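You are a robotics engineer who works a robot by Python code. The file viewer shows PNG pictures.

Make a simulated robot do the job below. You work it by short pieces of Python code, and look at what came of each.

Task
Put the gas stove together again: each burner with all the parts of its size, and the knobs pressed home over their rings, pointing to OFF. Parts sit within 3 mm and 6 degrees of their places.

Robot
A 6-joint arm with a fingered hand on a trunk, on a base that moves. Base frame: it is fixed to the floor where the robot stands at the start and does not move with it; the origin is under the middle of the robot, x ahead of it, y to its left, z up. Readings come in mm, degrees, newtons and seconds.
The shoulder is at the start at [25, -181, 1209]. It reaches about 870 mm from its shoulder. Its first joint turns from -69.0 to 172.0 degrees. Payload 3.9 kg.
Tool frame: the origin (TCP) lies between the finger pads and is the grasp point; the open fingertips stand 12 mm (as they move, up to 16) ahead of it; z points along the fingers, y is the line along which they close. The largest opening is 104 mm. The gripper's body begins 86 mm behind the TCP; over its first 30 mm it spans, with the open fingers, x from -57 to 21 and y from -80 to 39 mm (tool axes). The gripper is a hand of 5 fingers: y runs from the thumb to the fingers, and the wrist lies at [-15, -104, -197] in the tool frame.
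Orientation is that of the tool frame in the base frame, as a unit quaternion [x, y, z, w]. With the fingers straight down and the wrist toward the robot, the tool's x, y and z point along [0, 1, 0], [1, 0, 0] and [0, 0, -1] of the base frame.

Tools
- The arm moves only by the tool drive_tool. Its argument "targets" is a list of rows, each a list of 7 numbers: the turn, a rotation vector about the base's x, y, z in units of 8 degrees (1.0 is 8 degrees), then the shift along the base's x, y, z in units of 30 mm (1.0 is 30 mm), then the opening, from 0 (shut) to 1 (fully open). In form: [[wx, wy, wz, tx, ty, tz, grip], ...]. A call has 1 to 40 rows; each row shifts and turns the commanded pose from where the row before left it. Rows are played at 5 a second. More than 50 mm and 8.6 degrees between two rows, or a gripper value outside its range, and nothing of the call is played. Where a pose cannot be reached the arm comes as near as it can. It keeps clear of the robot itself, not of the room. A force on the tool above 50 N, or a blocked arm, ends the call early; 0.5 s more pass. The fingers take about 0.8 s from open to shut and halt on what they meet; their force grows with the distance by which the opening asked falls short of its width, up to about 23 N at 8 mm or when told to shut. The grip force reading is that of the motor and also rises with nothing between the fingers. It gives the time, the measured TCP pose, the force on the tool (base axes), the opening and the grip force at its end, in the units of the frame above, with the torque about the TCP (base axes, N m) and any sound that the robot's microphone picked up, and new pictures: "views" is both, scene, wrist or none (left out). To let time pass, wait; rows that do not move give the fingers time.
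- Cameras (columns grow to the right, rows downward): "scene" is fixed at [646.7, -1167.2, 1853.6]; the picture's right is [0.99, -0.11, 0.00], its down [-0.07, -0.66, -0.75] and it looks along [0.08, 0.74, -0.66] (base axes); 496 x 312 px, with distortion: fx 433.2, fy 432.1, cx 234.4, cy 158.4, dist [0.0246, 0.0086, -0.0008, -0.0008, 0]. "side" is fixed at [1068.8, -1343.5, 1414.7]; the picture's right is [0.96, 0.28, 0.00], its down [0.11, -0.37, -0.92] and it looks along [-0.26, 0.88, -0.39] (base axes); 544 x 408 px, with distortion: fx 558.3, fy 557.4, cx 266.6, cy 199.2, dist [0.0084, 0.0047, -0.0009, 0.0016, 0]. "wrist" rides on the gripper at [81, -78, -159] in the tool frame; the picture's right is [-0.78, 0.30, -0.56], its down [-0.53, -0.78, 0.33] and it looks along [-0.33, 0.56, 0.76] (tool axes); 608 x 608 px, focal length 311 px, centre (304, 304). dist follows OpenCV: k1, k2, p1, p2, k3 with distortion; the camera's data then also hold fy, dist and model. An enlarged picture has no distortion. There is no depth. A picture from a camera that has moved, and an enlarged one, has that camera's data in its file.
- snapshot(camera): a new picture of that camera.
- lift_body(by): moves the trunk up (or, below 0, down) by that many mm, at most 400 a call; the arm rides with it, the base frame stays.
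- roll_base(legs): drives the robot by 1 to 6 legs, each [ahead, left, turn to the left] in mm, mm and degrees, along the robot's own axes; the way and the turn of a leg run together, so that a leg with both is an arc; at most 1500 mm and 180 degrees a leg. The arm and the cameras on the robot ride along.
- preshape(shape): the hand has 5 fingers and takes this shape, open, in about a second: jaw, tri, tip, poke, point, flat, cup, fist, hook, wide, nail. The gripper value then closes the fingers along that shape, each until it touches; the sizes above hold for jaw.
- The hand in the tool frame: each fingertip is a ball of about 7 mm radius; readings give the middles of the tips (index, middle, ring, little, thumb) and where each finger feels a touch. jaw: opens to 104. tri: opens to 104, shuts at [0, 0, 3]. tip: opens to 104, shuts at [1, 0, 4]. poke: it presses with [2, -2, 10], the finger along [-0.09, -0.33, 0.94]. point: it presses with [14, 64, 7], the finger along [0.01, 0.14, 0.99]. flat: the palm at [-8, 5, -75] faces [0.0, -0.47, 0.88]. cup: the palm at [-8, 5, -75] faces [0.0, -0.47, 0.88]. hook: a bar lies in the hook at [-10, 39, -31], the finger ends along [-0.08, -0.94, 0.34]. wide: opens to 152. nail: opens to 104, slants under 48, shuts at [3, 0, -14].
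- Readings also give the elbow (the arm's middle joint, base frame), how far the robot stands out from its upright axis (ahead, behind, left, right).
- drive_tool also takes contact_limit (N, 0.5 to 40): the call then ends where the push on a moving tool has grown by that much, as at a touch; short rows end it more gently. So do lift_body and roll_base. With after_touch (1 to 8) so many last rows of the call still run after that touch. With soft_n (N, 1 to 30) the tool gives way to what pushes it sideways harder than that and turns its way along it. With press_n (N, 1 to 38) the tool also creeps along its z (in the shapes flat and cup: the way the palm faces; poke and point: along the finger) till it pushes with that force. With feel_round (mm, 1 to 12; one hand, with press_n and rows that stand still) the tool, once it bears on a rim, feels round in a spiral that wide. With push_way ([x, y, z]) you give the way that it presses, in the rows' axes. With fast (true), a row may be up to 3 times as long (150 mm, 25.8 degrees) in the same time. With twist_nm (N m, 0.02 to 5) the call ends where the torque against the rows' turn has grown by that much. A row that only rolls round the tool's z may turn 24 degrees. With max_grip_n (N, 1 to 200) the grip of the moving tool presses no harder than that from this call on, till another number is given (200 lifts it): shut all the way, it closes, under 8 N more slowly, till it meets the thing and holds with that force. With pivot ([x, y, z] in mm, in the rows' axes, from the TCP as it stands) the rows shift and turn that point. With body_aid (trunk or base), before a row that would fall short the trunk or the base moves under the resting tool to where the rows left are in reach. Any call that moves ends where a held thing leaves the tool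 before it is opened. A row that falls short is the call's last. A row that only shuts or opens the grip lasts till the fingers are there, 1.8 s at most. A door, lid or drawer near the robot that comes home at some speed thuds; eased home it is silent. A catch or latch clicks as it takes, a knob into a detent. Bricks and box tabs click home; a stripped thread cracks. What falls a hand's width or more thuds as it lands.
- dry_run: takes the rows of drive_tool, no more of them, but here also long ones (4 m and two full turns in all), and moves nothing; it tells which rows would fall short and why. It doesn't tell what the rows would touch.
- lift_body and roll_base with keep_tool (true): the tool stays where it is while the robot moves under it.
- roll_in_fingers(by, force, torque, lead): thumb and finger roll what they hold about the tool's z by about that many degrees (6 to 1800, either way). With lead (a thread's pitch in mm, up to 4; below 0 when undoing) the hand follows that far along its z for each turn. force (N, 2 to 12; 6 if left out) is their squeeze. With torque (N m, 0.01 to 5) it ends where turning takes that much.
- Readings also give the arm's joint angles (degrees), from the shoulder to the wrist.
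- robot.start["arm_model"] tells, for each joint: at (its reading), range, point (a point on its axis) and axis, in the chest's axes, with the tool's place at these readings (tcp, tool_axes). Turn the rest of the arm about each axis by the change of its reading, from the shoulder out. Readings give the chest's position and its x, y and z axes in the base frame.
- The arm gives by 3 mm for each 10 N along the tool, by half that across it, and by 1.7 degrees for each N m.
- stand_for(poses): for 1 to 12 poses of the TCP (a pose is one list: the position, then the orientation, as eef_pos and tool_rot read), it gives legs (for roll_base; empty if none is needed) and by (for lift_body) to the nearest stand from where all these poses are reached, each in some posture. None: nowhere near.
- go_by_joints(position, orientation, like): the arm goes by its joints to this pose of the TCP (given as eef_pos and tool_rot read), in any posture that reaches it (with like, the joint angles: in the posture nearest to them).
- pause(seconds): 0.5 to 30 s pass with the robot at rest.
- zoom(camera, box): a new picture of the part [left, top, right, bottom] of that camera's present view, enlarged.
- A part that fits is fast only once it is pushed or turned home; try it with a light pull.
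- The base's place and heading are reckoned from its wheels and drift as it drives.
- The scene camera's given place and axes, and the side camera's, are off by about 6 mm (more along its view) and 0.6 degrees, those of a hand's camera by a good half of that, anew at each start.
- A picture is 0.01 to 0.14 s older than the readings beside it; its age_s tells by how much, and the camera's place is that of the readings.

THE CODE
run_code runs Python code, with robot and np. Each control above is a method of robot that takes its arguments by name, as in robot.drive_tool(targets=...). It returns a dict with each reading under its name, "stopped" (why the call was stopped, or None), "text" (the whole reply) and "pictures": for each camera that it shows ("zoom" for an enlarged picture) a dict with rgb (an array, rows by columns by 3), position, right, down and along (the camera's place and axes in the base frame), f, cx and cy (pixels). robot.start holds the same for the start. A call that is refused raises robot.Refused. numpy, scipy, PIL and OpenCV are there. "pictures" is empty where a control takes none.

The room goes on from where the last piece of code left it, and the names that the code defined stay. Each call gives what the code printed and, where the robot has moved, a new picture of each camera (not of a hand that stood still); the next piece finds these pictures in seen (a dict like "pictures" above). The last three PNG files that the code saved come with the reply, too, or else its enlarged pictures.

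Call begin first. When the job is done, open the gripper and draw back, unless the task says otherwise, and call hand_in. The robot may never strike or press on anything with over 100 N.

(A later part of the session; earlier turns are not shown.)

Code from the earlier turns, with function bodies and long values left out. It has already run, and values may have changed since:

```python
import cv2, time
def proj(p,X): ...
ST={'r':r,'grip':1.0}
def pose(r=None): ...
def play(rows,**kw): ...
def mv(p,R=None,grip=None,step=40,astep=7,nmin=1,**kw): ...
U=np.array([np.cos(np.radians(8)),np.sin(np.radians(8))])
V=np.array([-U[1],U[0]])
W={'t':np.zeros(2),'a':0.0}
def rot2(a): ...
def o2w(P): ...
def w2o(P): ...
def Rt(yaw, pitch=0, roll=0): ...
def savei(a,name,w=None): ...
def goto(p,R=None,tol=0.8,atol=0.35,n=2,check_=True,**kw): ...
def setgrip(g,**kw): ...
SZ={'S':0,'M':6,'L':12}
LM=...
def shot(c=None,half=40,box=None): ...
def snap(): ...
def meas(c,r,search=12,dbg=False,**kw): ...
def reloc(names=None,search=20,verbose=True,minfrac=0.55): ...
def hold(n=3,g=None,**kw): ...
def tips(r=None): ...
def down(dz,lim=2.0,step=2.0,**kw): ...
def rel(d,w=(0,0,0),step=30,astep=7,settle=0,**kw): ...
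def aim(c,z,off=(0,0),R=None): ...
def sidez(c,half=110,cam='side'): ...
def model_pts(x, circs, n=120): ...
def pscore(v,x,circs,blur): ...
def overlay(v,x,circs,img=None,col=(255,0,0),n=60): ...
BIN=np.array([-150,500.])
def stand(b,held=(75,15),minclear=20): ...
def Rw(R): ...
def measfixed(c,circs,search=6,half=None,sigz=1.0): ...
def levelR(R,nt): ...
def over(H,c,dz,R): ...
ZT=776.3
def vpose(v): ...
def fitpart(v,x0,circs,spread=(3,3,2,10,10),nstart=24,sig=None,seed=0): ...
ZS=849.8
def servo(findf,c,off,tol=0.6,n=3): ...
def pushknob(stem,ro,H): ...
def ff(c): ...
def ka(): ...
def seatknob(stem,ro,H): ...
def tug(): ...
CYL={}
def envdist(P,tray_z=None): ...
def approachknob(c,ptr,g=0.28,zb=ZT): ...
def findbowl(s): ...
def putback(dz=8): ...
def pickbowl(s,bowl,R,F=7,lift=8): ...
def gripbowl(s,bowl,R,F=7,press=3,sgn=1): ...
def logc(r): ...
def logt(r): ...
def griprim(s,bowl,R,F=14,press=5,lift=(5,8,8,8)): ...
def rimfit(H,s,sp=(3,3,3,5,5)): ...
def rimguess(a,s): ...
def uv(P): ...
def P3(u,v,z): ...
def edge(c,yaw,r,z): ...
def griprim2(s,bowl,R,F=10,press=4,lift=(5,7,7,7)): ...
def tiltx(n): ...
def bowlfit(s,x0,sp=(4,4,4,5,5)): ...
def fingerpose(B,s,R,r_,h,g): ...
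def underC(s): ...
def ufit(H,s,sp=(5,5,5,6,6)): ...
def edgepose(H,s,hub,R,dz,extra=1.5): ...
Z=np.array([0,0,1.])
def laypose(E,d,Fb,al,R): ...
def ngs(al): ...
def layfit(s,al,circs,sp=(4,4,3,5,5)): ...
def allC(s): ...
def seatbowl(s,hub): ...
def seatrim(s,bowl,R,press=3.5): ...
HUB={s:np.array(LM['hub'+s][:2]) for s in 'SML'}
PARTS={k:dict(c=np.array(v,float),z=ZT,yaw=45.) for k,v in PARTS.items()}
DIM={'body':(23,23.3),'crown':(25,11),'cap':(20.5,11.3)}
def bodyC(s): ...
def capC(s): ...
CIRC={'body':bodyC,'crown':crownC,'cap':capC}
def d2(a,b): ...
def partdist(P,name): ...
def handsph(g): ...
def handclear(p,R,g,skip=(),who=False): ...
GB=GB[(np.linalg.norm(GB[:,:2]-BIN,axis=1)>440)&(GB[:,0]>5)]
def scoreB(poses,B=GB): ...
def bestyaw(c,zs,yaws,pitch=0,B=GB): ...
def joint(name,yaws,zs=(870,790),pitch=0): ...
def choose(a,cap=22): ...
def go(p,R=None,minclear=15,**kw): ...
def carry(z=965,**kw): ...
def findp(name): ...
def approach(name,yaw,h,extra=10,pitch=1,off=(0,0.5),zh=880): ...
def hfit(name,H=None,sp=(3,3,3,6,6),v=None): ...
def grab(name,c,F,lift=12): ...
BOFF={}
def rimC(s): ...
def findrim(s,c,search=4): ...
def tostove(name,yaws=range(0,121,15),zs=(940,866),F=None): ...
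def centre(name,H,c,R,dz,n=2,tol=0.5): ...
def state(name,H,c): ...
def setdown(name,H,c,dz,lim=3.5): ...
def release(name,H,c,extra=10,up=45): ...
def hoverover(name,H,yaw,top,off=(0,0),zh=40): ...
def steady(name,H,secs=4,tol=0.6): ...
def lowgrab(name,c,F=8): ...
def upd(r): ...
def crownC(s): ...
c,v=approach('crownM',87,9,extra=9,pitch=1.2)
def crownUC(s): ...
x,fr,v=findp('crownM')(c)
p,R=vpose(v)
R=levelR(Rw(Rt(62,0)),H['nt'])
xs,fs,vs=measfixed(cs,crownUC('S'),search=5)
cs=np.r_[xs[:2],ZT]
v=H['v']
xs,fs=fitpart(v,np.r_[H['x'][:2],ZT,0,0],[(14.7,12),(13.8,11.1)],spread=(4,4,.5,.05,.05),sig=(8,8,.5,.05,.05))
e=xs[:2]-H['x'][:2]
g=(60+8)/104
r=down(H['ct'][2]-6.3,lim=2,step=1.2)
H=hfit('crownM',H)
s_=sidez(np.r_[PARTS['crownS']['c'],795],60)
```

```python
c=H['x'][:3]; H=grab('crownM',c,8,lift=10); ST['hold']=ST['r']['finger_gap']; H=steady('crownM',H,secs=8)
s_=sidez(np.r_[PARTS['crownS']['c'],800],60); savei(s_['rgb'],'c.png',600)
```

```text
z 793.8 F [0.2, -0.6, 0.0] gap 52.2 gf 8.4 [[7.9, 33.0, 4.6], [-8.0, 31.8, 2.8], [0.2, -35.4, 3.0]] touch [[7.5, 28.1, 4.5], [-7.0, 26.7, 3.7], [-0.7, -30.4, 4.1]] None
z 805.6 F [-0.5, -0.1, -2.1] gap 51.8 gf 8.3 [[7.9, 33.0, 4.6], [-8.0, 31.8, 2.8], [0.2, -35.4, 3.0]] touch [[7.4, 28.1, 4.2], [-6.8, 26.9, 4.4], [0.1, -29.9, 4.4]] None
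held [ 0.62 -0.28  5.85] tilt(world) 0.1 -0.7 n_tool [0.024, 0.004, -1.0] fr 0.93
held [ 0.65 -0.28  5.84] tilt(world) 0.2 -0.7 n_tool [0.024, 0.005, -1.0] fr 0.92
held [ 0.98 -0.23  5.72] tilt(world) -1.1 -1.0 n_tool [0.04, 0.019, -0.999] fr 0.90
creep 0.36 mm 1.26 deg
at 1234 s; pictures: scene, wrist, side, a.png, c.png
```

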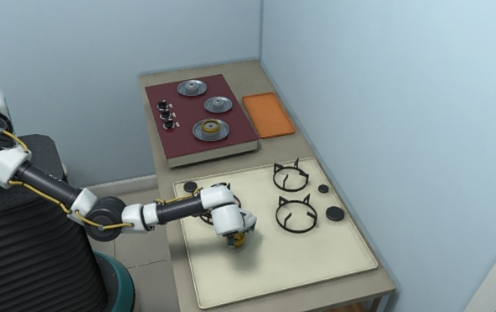

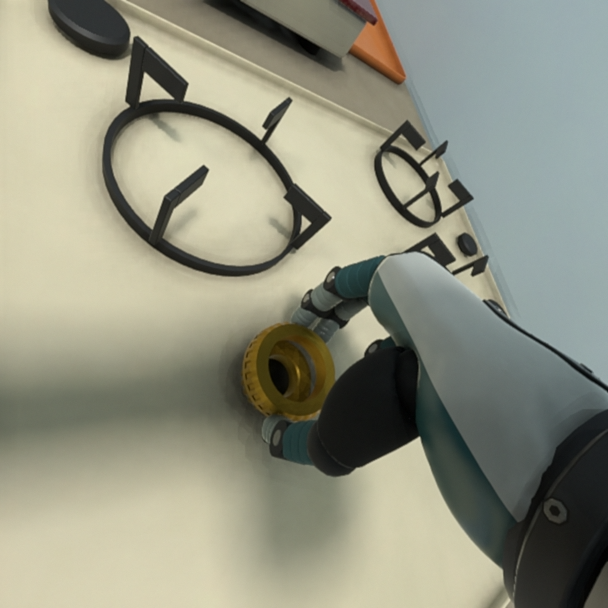

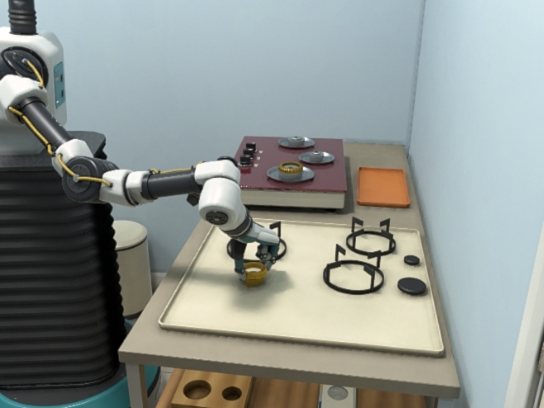

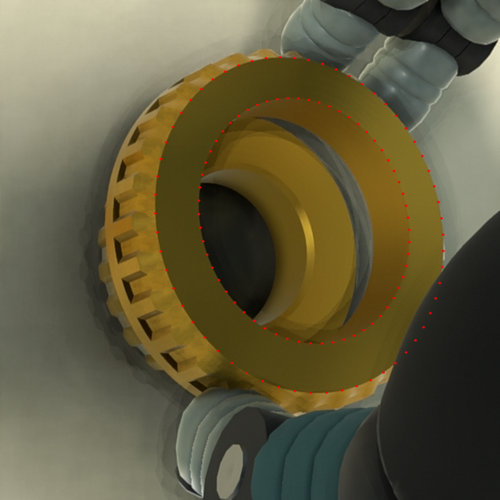

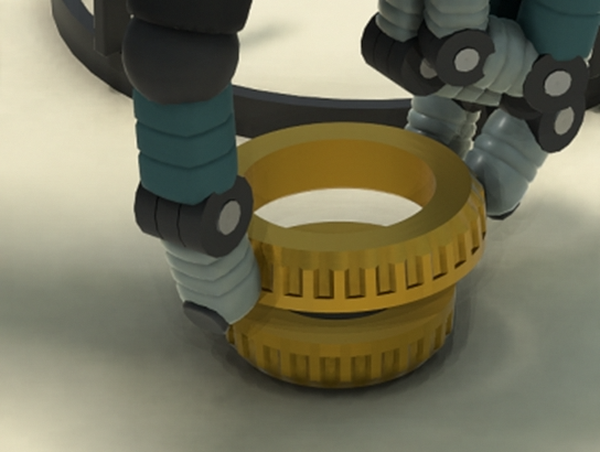

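```python
def creeptest(name,H,secs=6,box=(235,300,365,430)):
    v0=shot(box=box); r=upd(robot.pause(seconds=secs)); v1=shot(box=box)
    g0,g1=[cv2.GaussianBlur(cv2.cvtColor(v['rgb'],cv2.COLOR_RGB2GRAY),(0,0),1.2) for v in (v0,v1)]
    P=model_pts(H['x'],H['circs'],36)[0]; u=(proj(v0,P)-0.5).astype(np.float32); 
    u1,st,er=cv2.calcOpticalFlowPyrLK(g0,g1,u.reshape(-1,1,2),None,winSize=(31,31),maxLevel=2); dd=np.linalg.norm(u1.reshape(-1,2)-u,axis=1)[st.ravel()>0]
    mm=np.linalg.norm(H['x'][:3]-v0['position'])/v0['f']; print('moved: median %.2f mm, 85%% %.2f mm'%(np.median(dd)*mm,np.percentile(dd,85)*mm))
    savei(np.hstack([v0['rgb'],v1['rgb']]),'a.png',1000); return np.percentile(dd,85)*mm
creeptest('crownM',H,8); H=hfit('crownM',H); logt(ST['r'])
```

```text
moved: median 0.36 mm, 85% 0.75 mm
held [ 1.09 -0.56  5.7 ] tilt(world) -0.3 -0.5 n_tool [0.025, 0.012, -1.0] fr 0.91
z 805.3 F [0.1, 0.3, -1.1] gap 51.0 gf 7.9 [[9.2, 33.5, 4.4], [-8.0, 31.8, 2.8], [0.6, -36.1, 2.5]] touch [[8.0, 28.2, 4.6], [-7.1, 26.7, 4.3], [1.2, -29.2, 2.9]] None
at 1242 s; pictures: scene, wrist, side, a.png
```

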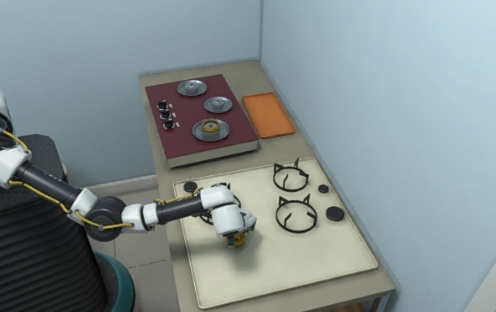

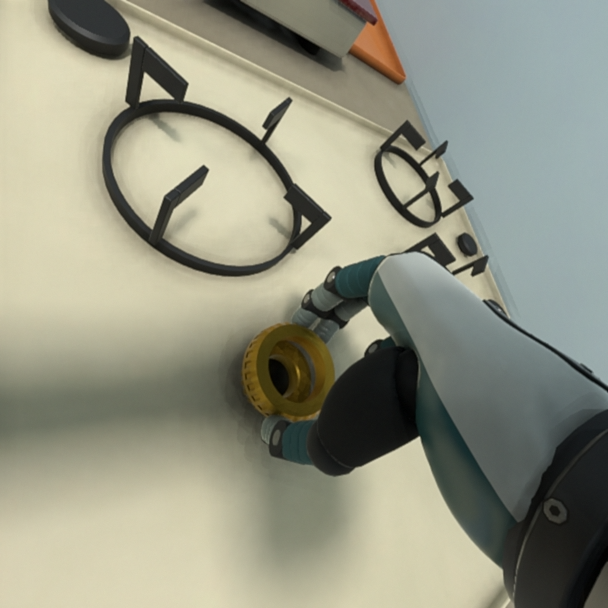

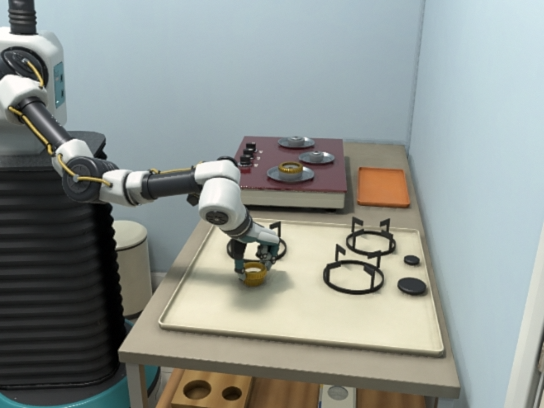

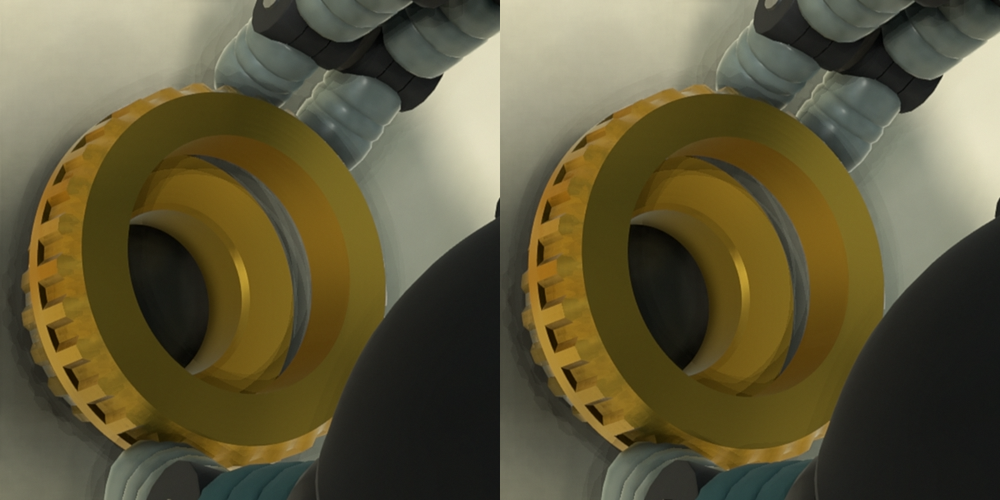

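```python
LM.pop('crownM'); PARTS.pop('crownM')
r=rel((0,0,60),step=12); H=hfit('crownM',H); assert abs(H['ct'][2]-5.8)<1.2 and H['fr']>0.6
def tostove(name,yaws=range(0,121,15),zs=(940,866)):
    global H
    s=name[-1]; b,yaw=choose(bestyaw(HUB[s],zs,yaws)); carry(step=25,astep=4); H=hfit(name,H); r=stand(b,held=(60,25)); H=hfit(name,H); return yaw
yaw=tostove('crownM',zs=(955,880)); c,R=hoverover('crownM',H,yaw,ZS+26,off=BOFF['M'],zh=35)
H,c=centre('crownM',H,c,R,5)
```

```text
held [ 0.9  -0.63  5.63] tilt(world) -0.3 -0.7 n_tool [0.026, 0.01, -1.0] fr 0.93
choose [ 30. -71.  60.] score 22 yaw 45 [ 63.   3.   0.  45.  -7. -67.  14.]
held [ 1.26 -0.45  6.01] tilt(world) 1.0 -8.6 n_tool [-0.017, 0.015, -1.0] fr 0.91
stand [ 31.8 -69.3  59. ] u 22 sweep 40 41 None gap 51.5 gf 7.4
held [ 0.76 -0.58  6.05] tilt(world) 4.8 -7.8 n_tool [0.018, 0.008, -1.0] fr 0.93
bowl [688.32 366.17 850.58] fr 0.50
held [ 0.84 -0.53  6.14] tilt(world) -0.6 -0.1 n_tool [0.025, 0.007, -1.0] fr 0.91
  err [ 0.8  -0.04] height over stove 30.1 fr 0.55
held [ 0.87 -0.54  6.18] tilt(world) -0.6 -0.0 n_tool [0.024, 0.007, -1.0] fr 0.90
  err [-0.71 -0.27] height over stove 29.0 fr 0.55
held [ 0.85 -0.51  6.15] tilt(world) -0.5 -0.2 n_tool [0.024, 0.006, -1.0] fr 0.91
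  err [-0.35 -0.23] height over stove 29.8 fr 0.55
at 1256 s; pictures: scene, wrist, side, a.png
```

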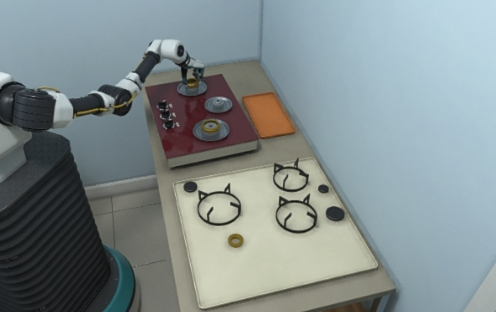

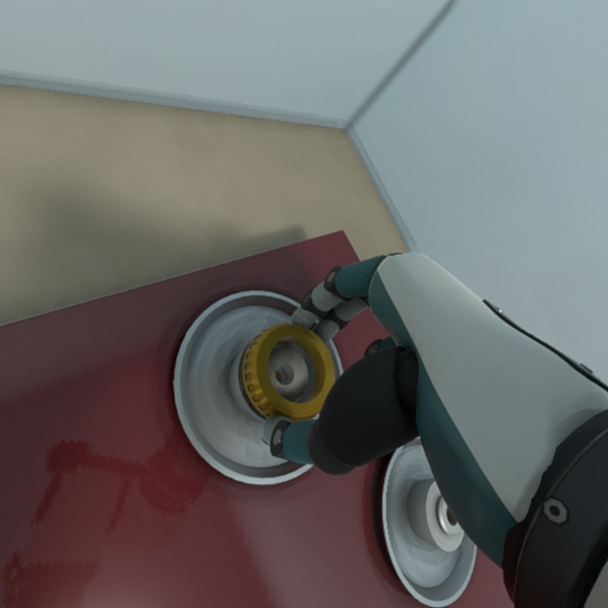

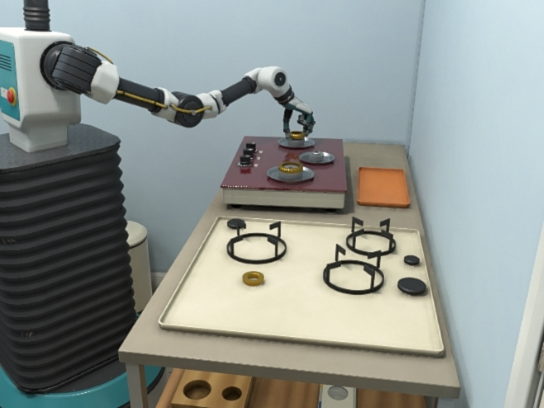

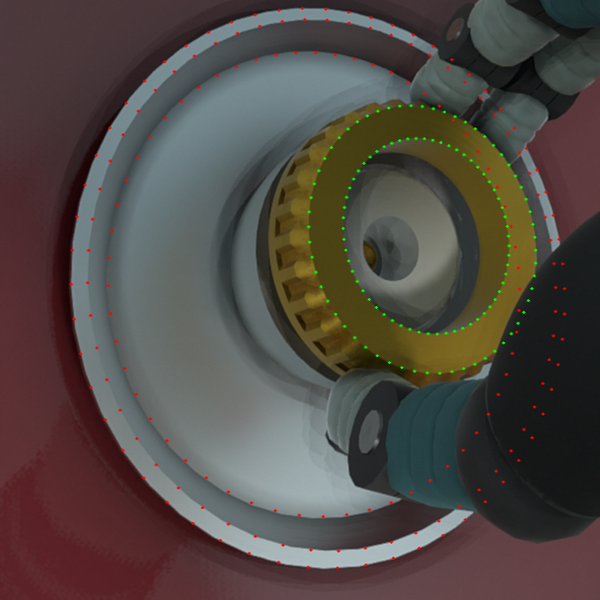

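```python
H=setdown('crownM',H,c,12,lim=3)
assert H['x'][2]-ZS<24.5 and np.hypot(*H['x'][3:])<3
ST['hold']=None; release('crownM',H,c,extra=8); CYL['M']=(HUB['M'],64,888)
s_=sidez(np.r_[HUB['M'],870],80); savei(s_['rgb'],'b.png',700)
n='capM'; g=(2*(21+6)+10)/104
print(n,[(y,)+tuple(int(o) if i==0 else o for i,o in enumerate(handclear(np.r_[PARTS[n]['c'],ZT+10.5],Rt(y),g,(n,),True))) for y in range(-45,121,15)])
```

```text
z 878.6 F [-0.2, -1.0, 0.4] gap 51.5 gf 8.1 [[9.2, 33.5, 4.4], [-8.7, 31.4, 4.2], [0.8, -34.3, 3.1]] touch [[8.8, 28.7, 4.5], [-7.3, 27.0, 3.7], [1.0, -28.9, 3.8]] stopped in row 10: the force on the tool changed by as much as was asked; the commanded pose now lies on the row's line, as far along as the tool got
went 9.8 []
held [ 1.1  -0.41  5.97] tilt(world) 0.2 -0.1 n_tool [0.015, -0.002, -1.0] fr 0.90
  off [0.09 0.04] height over stove 21.0 (abs 20.6) tilt [ 0.22 -0.14]
z 878.3 F [-0.7, 1.2, -0.2] gap 68.7 gf 0.0 [[9.3, 40.8, 3.9], [-9.5, 40.7, 4.6], [0.3, -41.5, 2.9]] touch [] None
[]
crownM off [ 0.02 -0.05] height over stove 20.9 tilt [ 0.04 -0.11] fr 0.92
capM [(-45, 0, 'trayrim'), (-30, 6, 'trayrim'), (-15, 12, 'trayrim'), (0, 8, 'supL'), (15, 6, 'supL'), (30, 8, 'trayrim'), (45, 0, 'trayrim'), (60, -4, 'trayrim'), (75, -7, 'trayrim'), (90, -7, 'trayrim'), (105, -7, 'trayrim'), (120, -7, 'trayrim')]
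at 1261 s; pictures: scene, wrist, side, a.png, c.png, b.png
```

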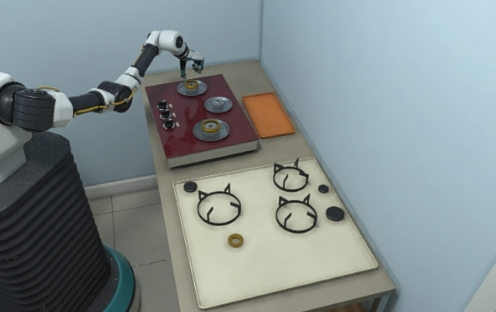

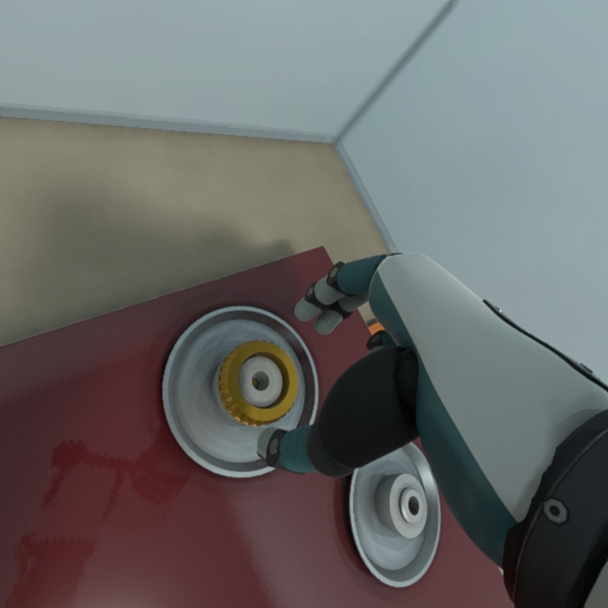

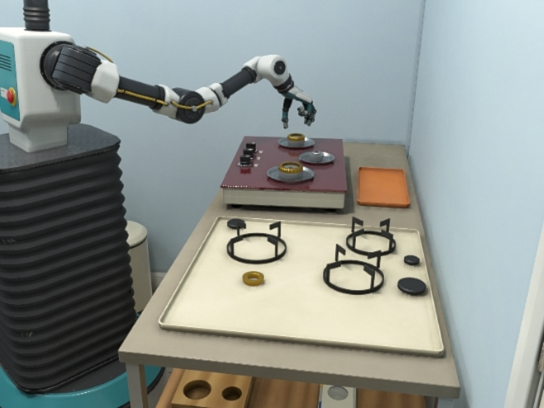

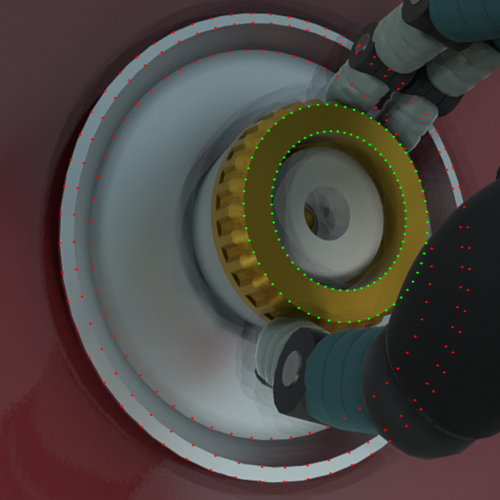

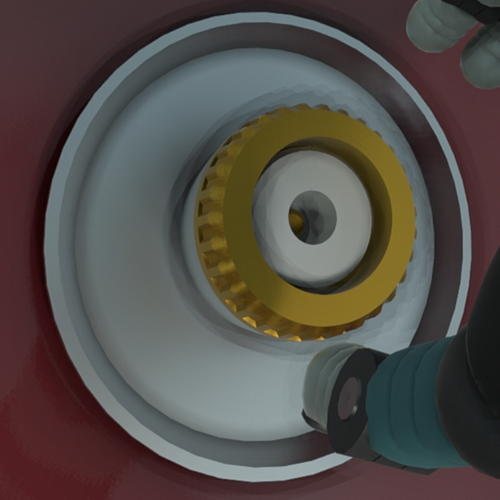

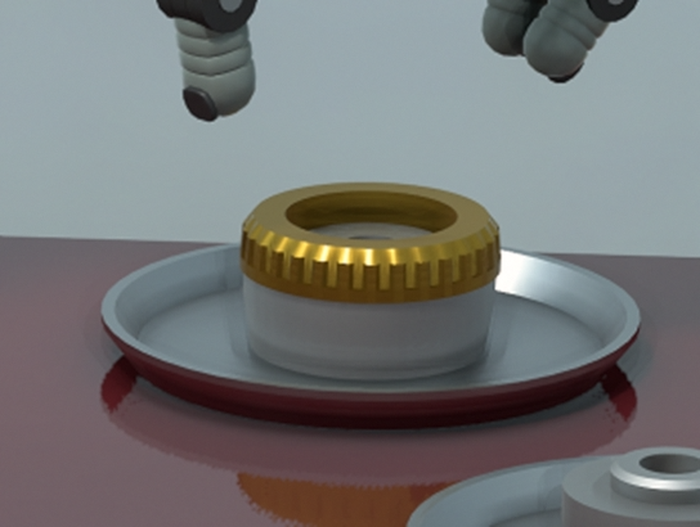

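```python
def capC(s): d=SZ[s]; return [(17.85+d,12),(21+d,10)]
CIRC['cap']=capC; DIM['cap']=(21,12)
r=carry(); b,yaw=choose(bestyaw(PARTS['capM']['c'],(890,787),(-15,-8))); r=stand(b,held=(60,15))
setgrip(0.62); r=go(w2o(np.r_[PARTS['capM']['c'],910]),Rw(Rt(yaw,8))); r=goto(w2o(np.r_[PARTS['capM']['c'],850]),Rw(Rt(yaw,1)),n=0)
reloc(['crownSU','capS','capL'],search=20,minfrac=0.4)
snap(); c=w2o(np.r_[PARTS['capM']['c'],ZT]); x,fr,v=measfixed(c,capC('M'),search=12); x,fr,v=measfixed(x[:3],capC('M'),search=3); print(x,fr,o2w(x[:3]))
for r0,h in ((23.85,12),(27,10)):
    o=meas(np.r_[x[:2],ZT+h],r0,2,res=0.15); print(o['c'],o['r'],o['frac'])
savei(overlay(v,x,capC('M')),'a.png',800)
```

```text
choose [ 9. 77. 10.] score 19 yaw -8 [ 24.   2.   0.  95.  -9. -80.  17.]
stand [15.7 68.8 59.4] u 25 sweep 52 52 stopped in leg 2: the robot was blocked (base on something outside, left, 0.04 m up); the commanded pose is now the measured one gap 68.8 gf 0.0
Traceback (most recent call last):
  File "code178", line 5, in <module>
    setgrip(0.62); r=go(w2o(np.r_[PARTS['capM']['c'],910]),Rw(Rt(yaw,8))); r=goto(w2o(np.r_[PARTS['capM']['c'],850]),Rw(Rt(yaw,1)),n=0)
                     ~~^^^^^^^^^^^^^^^^^^^^^^^^^^^^^^^^^^^^^^^^^^^^^^^^^^
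  File "code149", line 8, in go
    if E_>2 or C<minclear or M<1: raise RuntimeError('path bad err %.1f margin %.0f clear %.0f %s'%(E_,M,C,np.round(q)))
                                  ^^^^^^^^^^^^^^^^^^^^^^^^^^^^^^^^^^^^^^^^^^^^^^^^^^^^^^^^^^^^^^^^^^^^^^^^^^^^^^^^^^^^^^
RuntimeError: path bad err 363.4 margin 0 clear 84 [ -14.   65.    0.  144.   61. -115.  125.]
at 1267 s; pictures: scene, wrist, side
```

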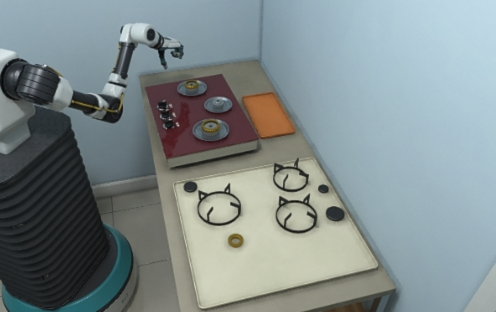

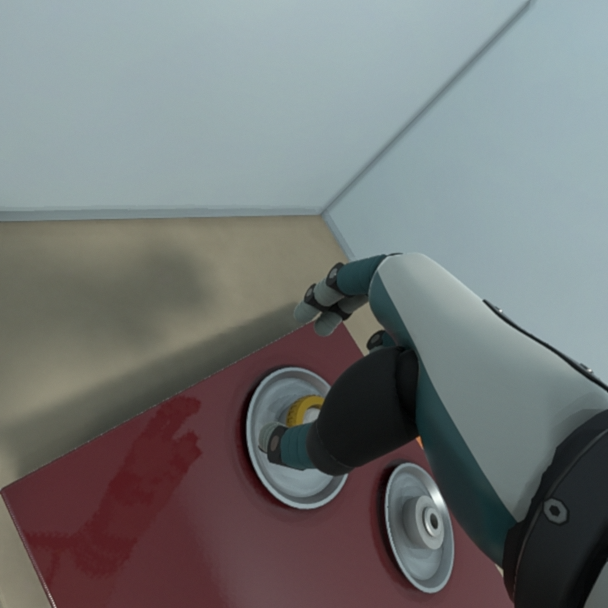

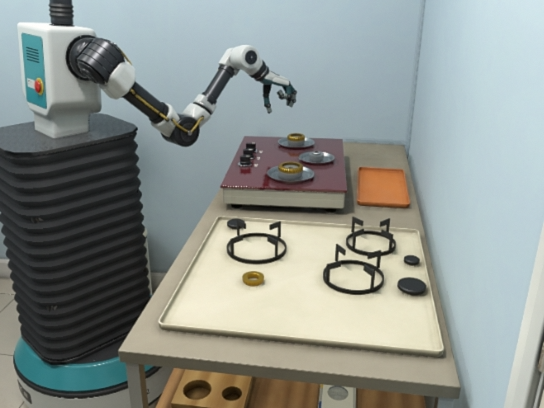

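```python
print(BIN, ST['r']['text'][:600])
GB=GB[np.linalg.norm(GB[:,:2]-BIN,axis=1)>480]
def scoreB_(poses): return scoreB(poses,GB)
def bestyaw(c,zs,yaws,pitch=0):
    S=[];Q=[]
    for y in yaws:
        s_,q=scoreB([(np.r_[c,z],Rt(y,pitch)) for z in zs],GB); S.append(s_); Q.append(q)
    S=np.array(S); i=S.argmax(0); return S.max(0),np.array(yaws)[i],np.array(Q)[i,np.arange(len(GB))]
r=stand((150,-330,59.4),held=(60,15))
A=robot.snapshot(camera='side')['pictures']['side']['rgb']; B_=robot.snapshot(camera='scene')['pictures']['scene']['rgb']
S0=robot.start['pictures']
savei(np.hstack([S0['side']['rgb'][180:408,0:200],A[180:408,0:200]]),'a.png',1100)
savei(np.hstack([S0['scene']['rgb'][130:312,0:160],B_[130:312,0:160]]),'b.png',1100)
```

```text
[-150.  500.] time_s: 1267.1
eef_pos: [622.4, 420.3, 964.9]
tool_rot: [0.42, 0.903, 0.076, 0.039]
wrist_force: [-0.5, 0.9, 0.0]
mean force: [0.0, 0.03, 0.09]
moment: [0.04, 0.0, 0.0]
finger_gap: 64.5
grasp_force: 0.1
shape: tri
fingertips: [[9.0, 38.9, 3.3], [-8.9, 38.4, 3.4], [-25.1, -6.8, -56.2], [-35.5, -7.4, -62.6], [0.2, -39.6, 3.2]]
joint angles: [44.9, 1.9, 0.0, 95.8, -9.4, -90.1, 10.3]
elbow: [345.9, 174.3, 938.5]
joints allow a turn about the tool's z of: [100.0, -100.0]
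trunk travel left (down, up): [-279.0, 178.0]
robot x, y, heading: [35.0, 64.4, 54.9]
stands out: [690.0, 291.0, 284.0, 339.0]
ch
stand [ 142.3 -332.6   59.1] u 95 sweep 52 52 None gap 64.9 gf 0.0
at 1270 s; pictures: scene, wrist, side, a.png, b.png
```

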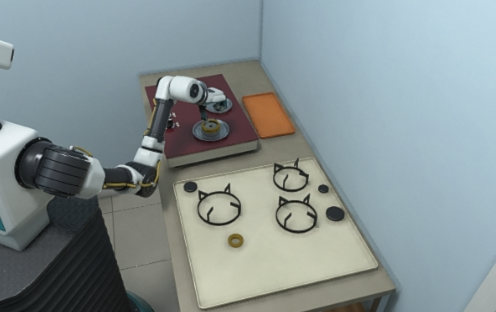

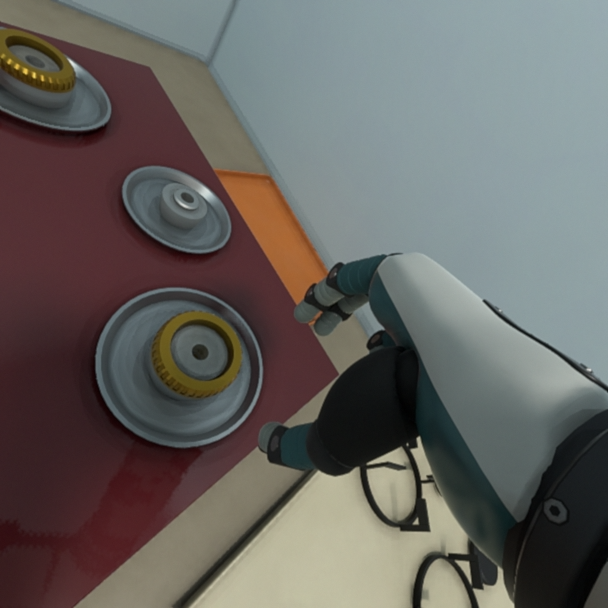

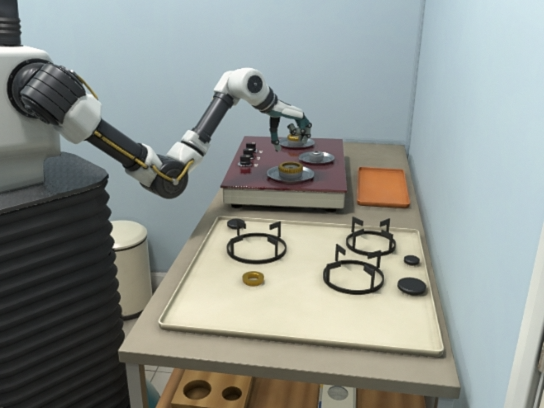

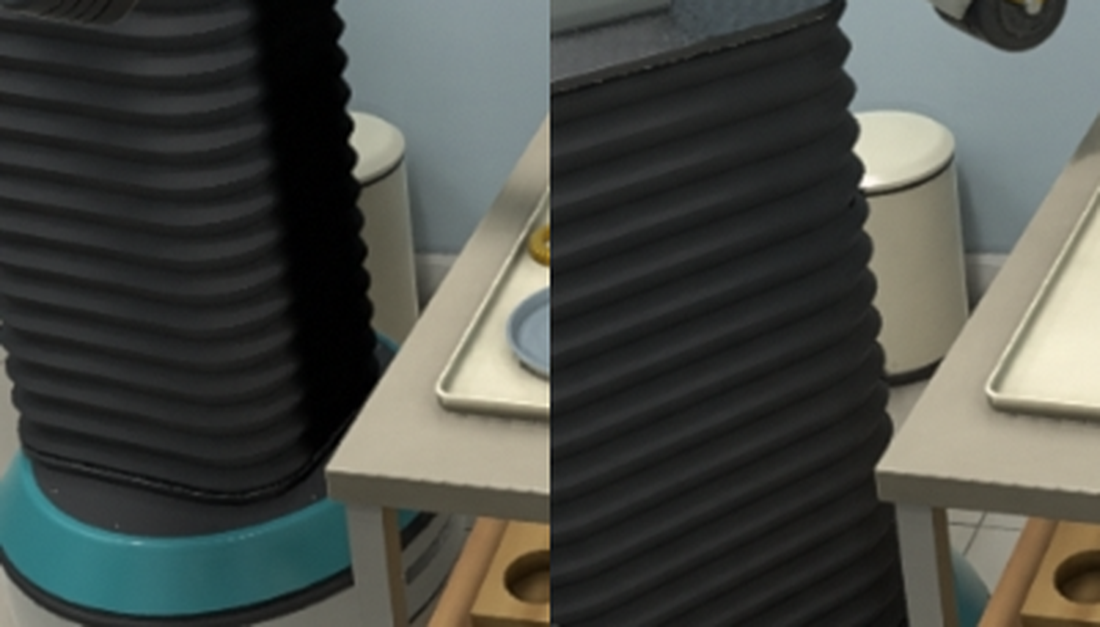

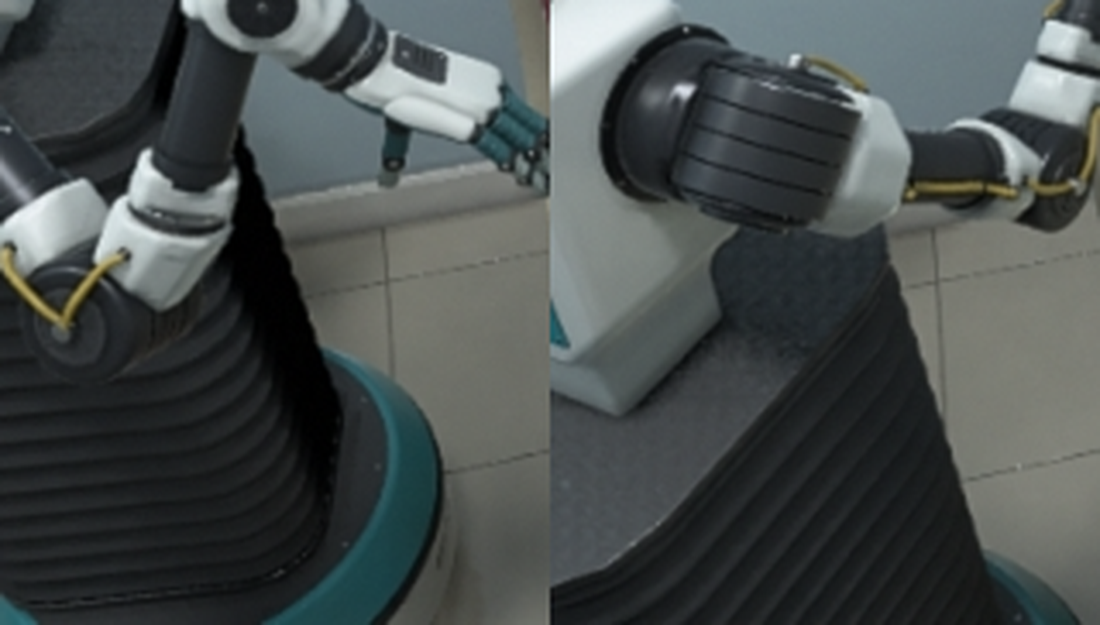

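```python
_stand=stand
def stand(b,**kw):
    r=_stand(b,**kw)
    if r['stopped']: raise RuntimeError(r['stopped'])
    return r
GB=np.array([(*(U*u+V*v),h,-280) for u in (160,120,70,20,-10) for v in np.arange(-525,126,35) for h in np.arange(-20,111,10)])
GB=GB[(np.linalg.norm(GB[:,:2]-BIN,axis=1)>475)&(GB[:,0]>5)]
b,yaw=choose(bestyaw(PARTS['capM']['c'],(890,787),(-12,0,25))); r=stand(b,held=(60,15))
setgrip(0.62); r=go(w2o(np.r_[PARTS['capM']['c'],910]),Rw(Rt(yaw,8))); r=goto(w2o(np.r_[PARTS['capM']['c'],850]),Rw(Rt(yaw,1)),n=0)
reloc(['crownSU','capS','capL'],search=22,minfrac=0.4)
snap(); c=w2o(np.r_[PARTS['capM']['c'],ZT]); x,fr,v=measfixed(c,capC('M'),search=12); x,fr,v=measfixed(x[:3],capC('M'),search=3); print(x,fr,o2w(x[:3]))
for r0,h in ((23.85,12),(27,10)):
    o=meas(np.r_[x[:2],ZT+h],r0,2,res=0.15); print(o['c'],o['r'],o['frac'])
savei(overlay(v,x,capC('M')),'a.png',800)
```

```text
choose [  58. -487.   60.] score 22 yaw 25 [ 35.  -1.   0.  76. -22. -76.  35.]
stand [  57.8 -489.5   59.9] u -11 sweep 54 54 None gap 64.9 gf 0.0
reloc ['capS'] t [-8.44 13.42] a 4.54 res [0.]
[ 605.93 -150.3   776.18   -0.     -0.  ] 0.5 [607.48 -88.5  776.18]
[ 605.9  -150.26  788.3 ] 23.827091924070064 0.8555555555555555
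[ 604.6  -149.29  786.3 ] 26.504155641419963 0.6444444444444445
at 1275 s; pictures: scene, wrist, side, a.png
```

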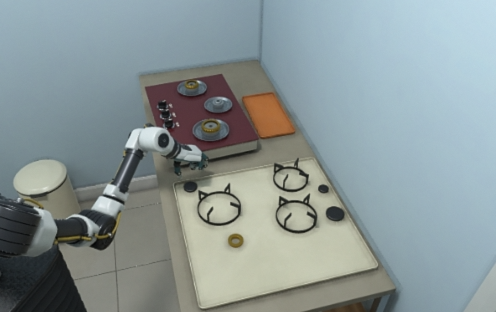

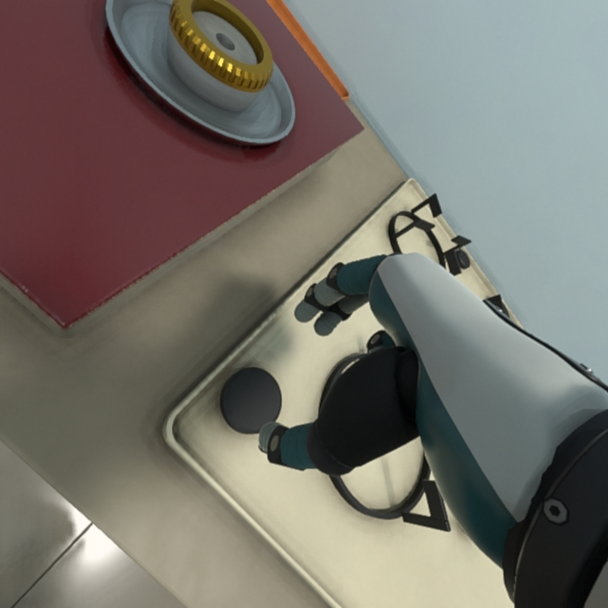

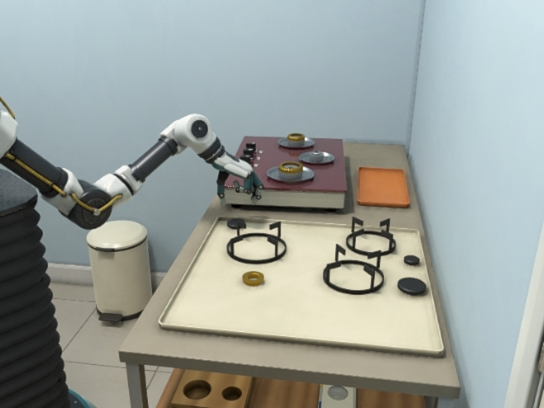

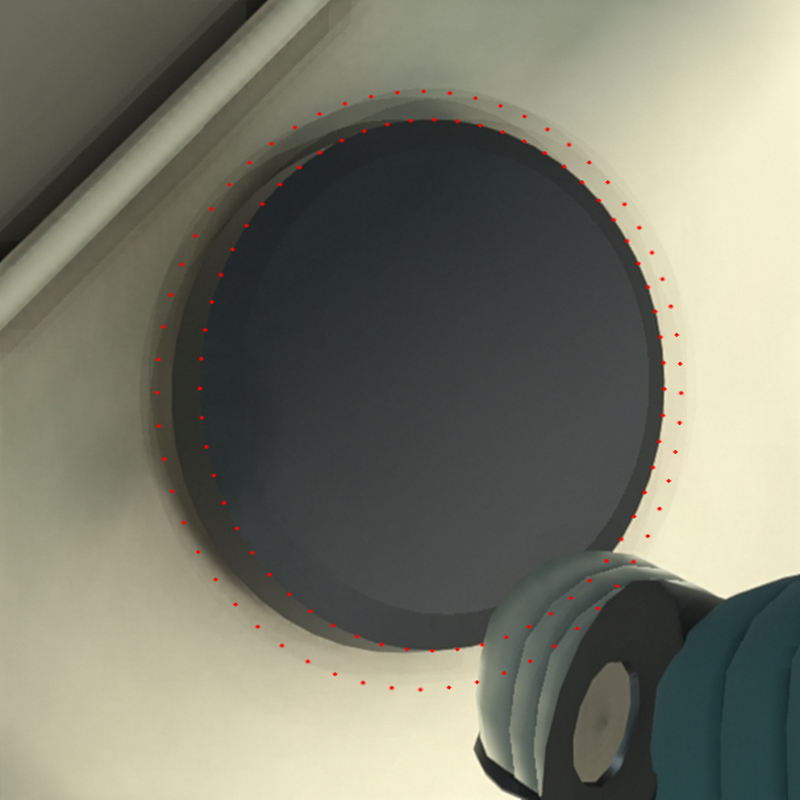

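```python
best=[]
for r1 in np.arange(20,22.1,0.25):
    for h1 in np.arange(13,15.6,0.5):
        best.append((pscore(v,x,[(r1,h1)],1.2),r1,h1))
print(sorted(best)[::-1][:5])
_,r1,h1=max(best); CAPTOP=(r1-6,h1)
def capC(s): d=SZ[s]; return [(CAPTOP[0]+d,CAPTOP[1]),(17.85+d,12)]
CIRC['cap']=capC; DIM['cap']=(18,14.3)
savei(overlay(v,x,capC('M')),'b.png',500)
PARTS['capM']['c']=np.array([607.3,-91.]); W['t']=PARTS['capM']['c']-rot2(W['a'])@x[:2]
def approach2(name,yaw,h,extra=10,pitch=1.2,off=(0,0.5)):
    k,s=name[:-1],name[-1]; q=PARTS[name]; g=min(1,(2*(DIM[k][0]+SZ[s])+extra)/104)
    print('hand clear',handclear(np.r_[q['c'],q['z']+h+3.3],Rt(yaw,pitch),g,(name,),True)); setgrip(g)
    R=Rw(Rt(yaw,pitch)); c=w2o(np.r_[q['c'],q['z']]); top=q['z']+DIM[k][1]
    goto(aim(c,top+22,off,R),R,n=0,step=20,contact_limit=4); c,v=servo(findp(name),c,off,tol=1,n=1)
    dz=(tips()[[0,1,4],2]-pose()[0][2]).mean()
    r=goto(aim(c,q['z']+h-dz+2.5,off,R),R,n=0,step=6,contact_limit=3); logt(r); c,v=servo(findp(name),c,off,tol=0.7,n=2)
    return c,v
c,v=approach2('capM',22,9)
x,fr,v=findp('capM')(c); p,R=vpose(v); H=hfit('capM',dict(ct=(x[:3]-p)@R,nt=R.T@Z),sp=(2,2,3,1,1)); savei(overlay(H['v'],H['x'],capC('M')),'a.png',500); print(pose()[0])
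```

```text
[(np.float64(0.27903182187915265), np.float64(22.0), np.float64(15.5)), (np.float64(0.2539076982123024), np.float64(21.75), np.float64(15.5)), (np.float64(0.2519345099339636), np.float64(22.0), np.float64(15.0)), (np.float64(0.21041476662400782), np.float64(21.0), np.float64(14.0)), (np.float64(0.20365583684083538), np.float64(20.75), np.float64(14.5))]
hand clear (np.float64(10.83985059770977), 'supL')
servo 1 err [ 0.13 -0.1 ] fr 0.48 z 776.4
z 792.5 F [0.7, -0.2, 0.2] gap 57.8 gf 0.0 [[8.9, 36.1, 3.2], [-8.7, 36.6, 4.1], [-0.4, -37.0, 3.1]] touch [] None
servo 1 err [ 0.66 -0.17] fr 0.47 z 776.6
held [ 0.6   0.38 14.72] tilt(world) -0.0 -0.1 n_tool [-0.001, 0.02, -1.0] fr 0.49
[ 604.7 -152.2  791.5]
at 1280 s; pictures: scene, wrist, side, b.png, a.png
```

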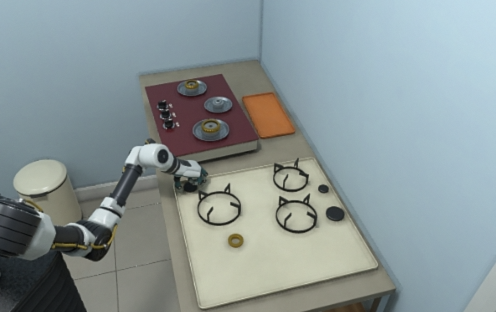

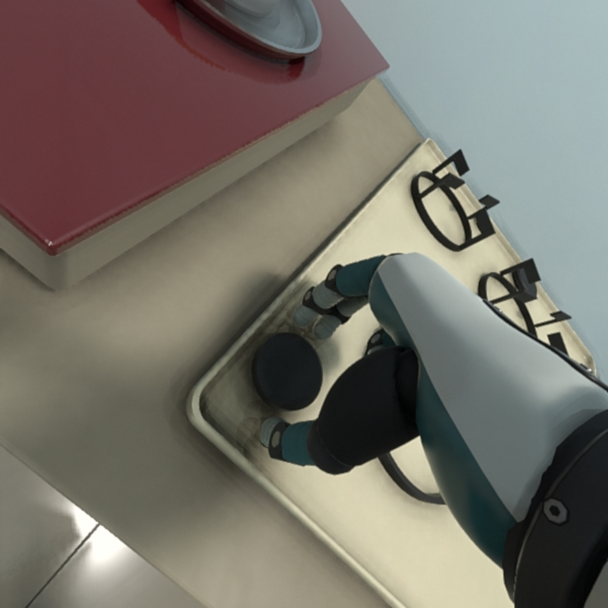

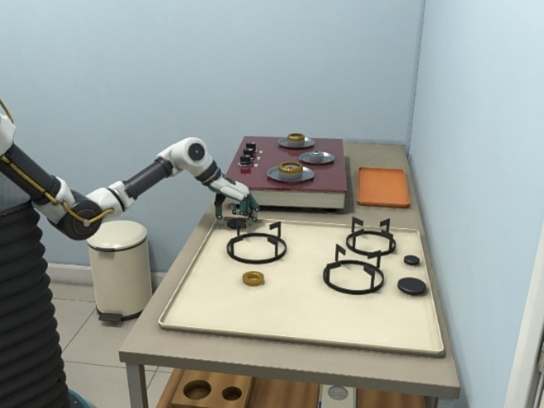

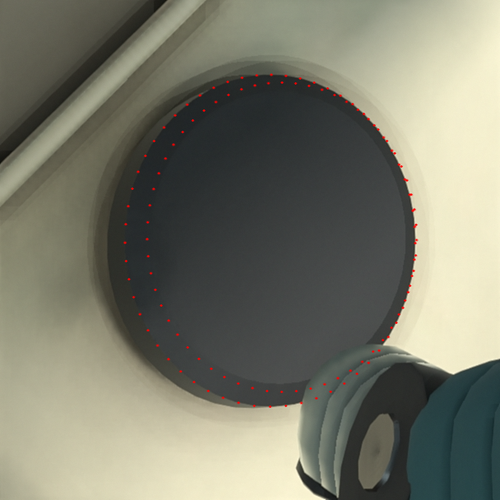

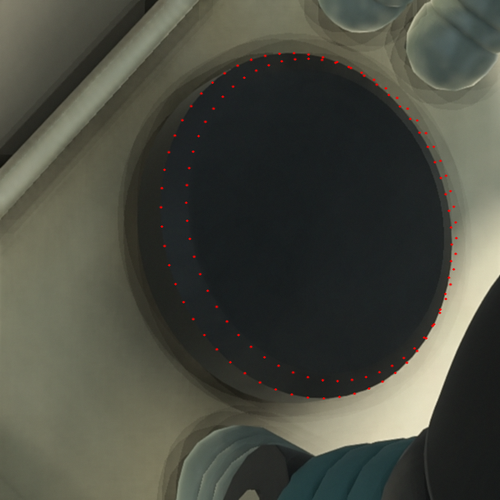

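```python
def capC(s): d=SZ[s]; return [(14.9+d,14),(17.85+d,12),(17.85+d,4)]
CIRC['cap']=capC
H=hfit('capM',H,sp=(2,2,3,1,1))
r=down(H['ct'][2]-11.2,lim=2,step=1.2); logt(r); H['ct'][2]=11.2; H=hfit('capM',H,sp=(2,2,3,1,1))
c=H['x'][:3]; H=grab('capM',c,9); ST['hold']=ST['r']['finger_gap']; r=upd(robot.pause(seconds=1)); H=hfit('capM',H)
creeptest('capM',H,6); H=hfit('capM',H); savei(overlay(H['v'],H['x'],capC('M')),'b.png',500)
s_=sidez(np.r_[PARTS['capM']['c'],800],70); savei(s_['rgb'],'c.png',600)
```

```text
held [ 0.59  0.41 14.75] tilt(world) -0.0 -0.2 n_tool [-0.0, 0.019, -1.0] fr 0.50
z 787.7 F [0.6, -0.4, 0.9] gap 57.8 gf 0.0 [[8.9, 36.1, 3.2], [-8.7, 36.6, 4.1], [-0.4, -37.0, 3.1]] touch [] None
held [-0.06  0.48 11.14] tilt(world) -0.1 -0.1 n_tool [0.001, 0.02, -1.0] fr 0.53
z 787.7 F [-0.1, 0.7, 0.2] gap 40.5 gf 8.4 [[8.3, 27.5, 4.0], [-9.7, 27.6, 3.6], [0.2, -29.5, 2.9]] touch [[7.6, 22.9, 3.4], [-6.8, 20.9, 2.9], [1.2, -23.7, 3.0]] None
z 800.6 F [-1.2, -0.3, -0.9] gap 40.4 gf 8.6 [[8.3, 27.5, 4.0], [-9.7, 27.6, 3.6], [0.2, -29.5, 2.9]] touch [[6.5, 21.6, 3.8], [-6.5, 21.9, 3.4], [0.0, -24.4, 3.3]] None
held [-0.55 -0.52 11.38] tilt(world) -2.0 -0.7 n_tool [0.034, 0.018, -0.999] fr 0.40
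held [-0.52 -0.54 11.33] tilt(world) -2.0 -0.7 n_tool [0.034, 0.019, -0.999] fr 0.40
moved: median 0.24 mm, 85% 0.81 mm
held [-0.56 -0.51 11.36] tilt(world) -2.0 -0.7 n_tool [0.034, 0.018, -0.999] fr 0.39
at 1291 s; pictures: scene, wrist, side, a.png, b.png, c.png
```

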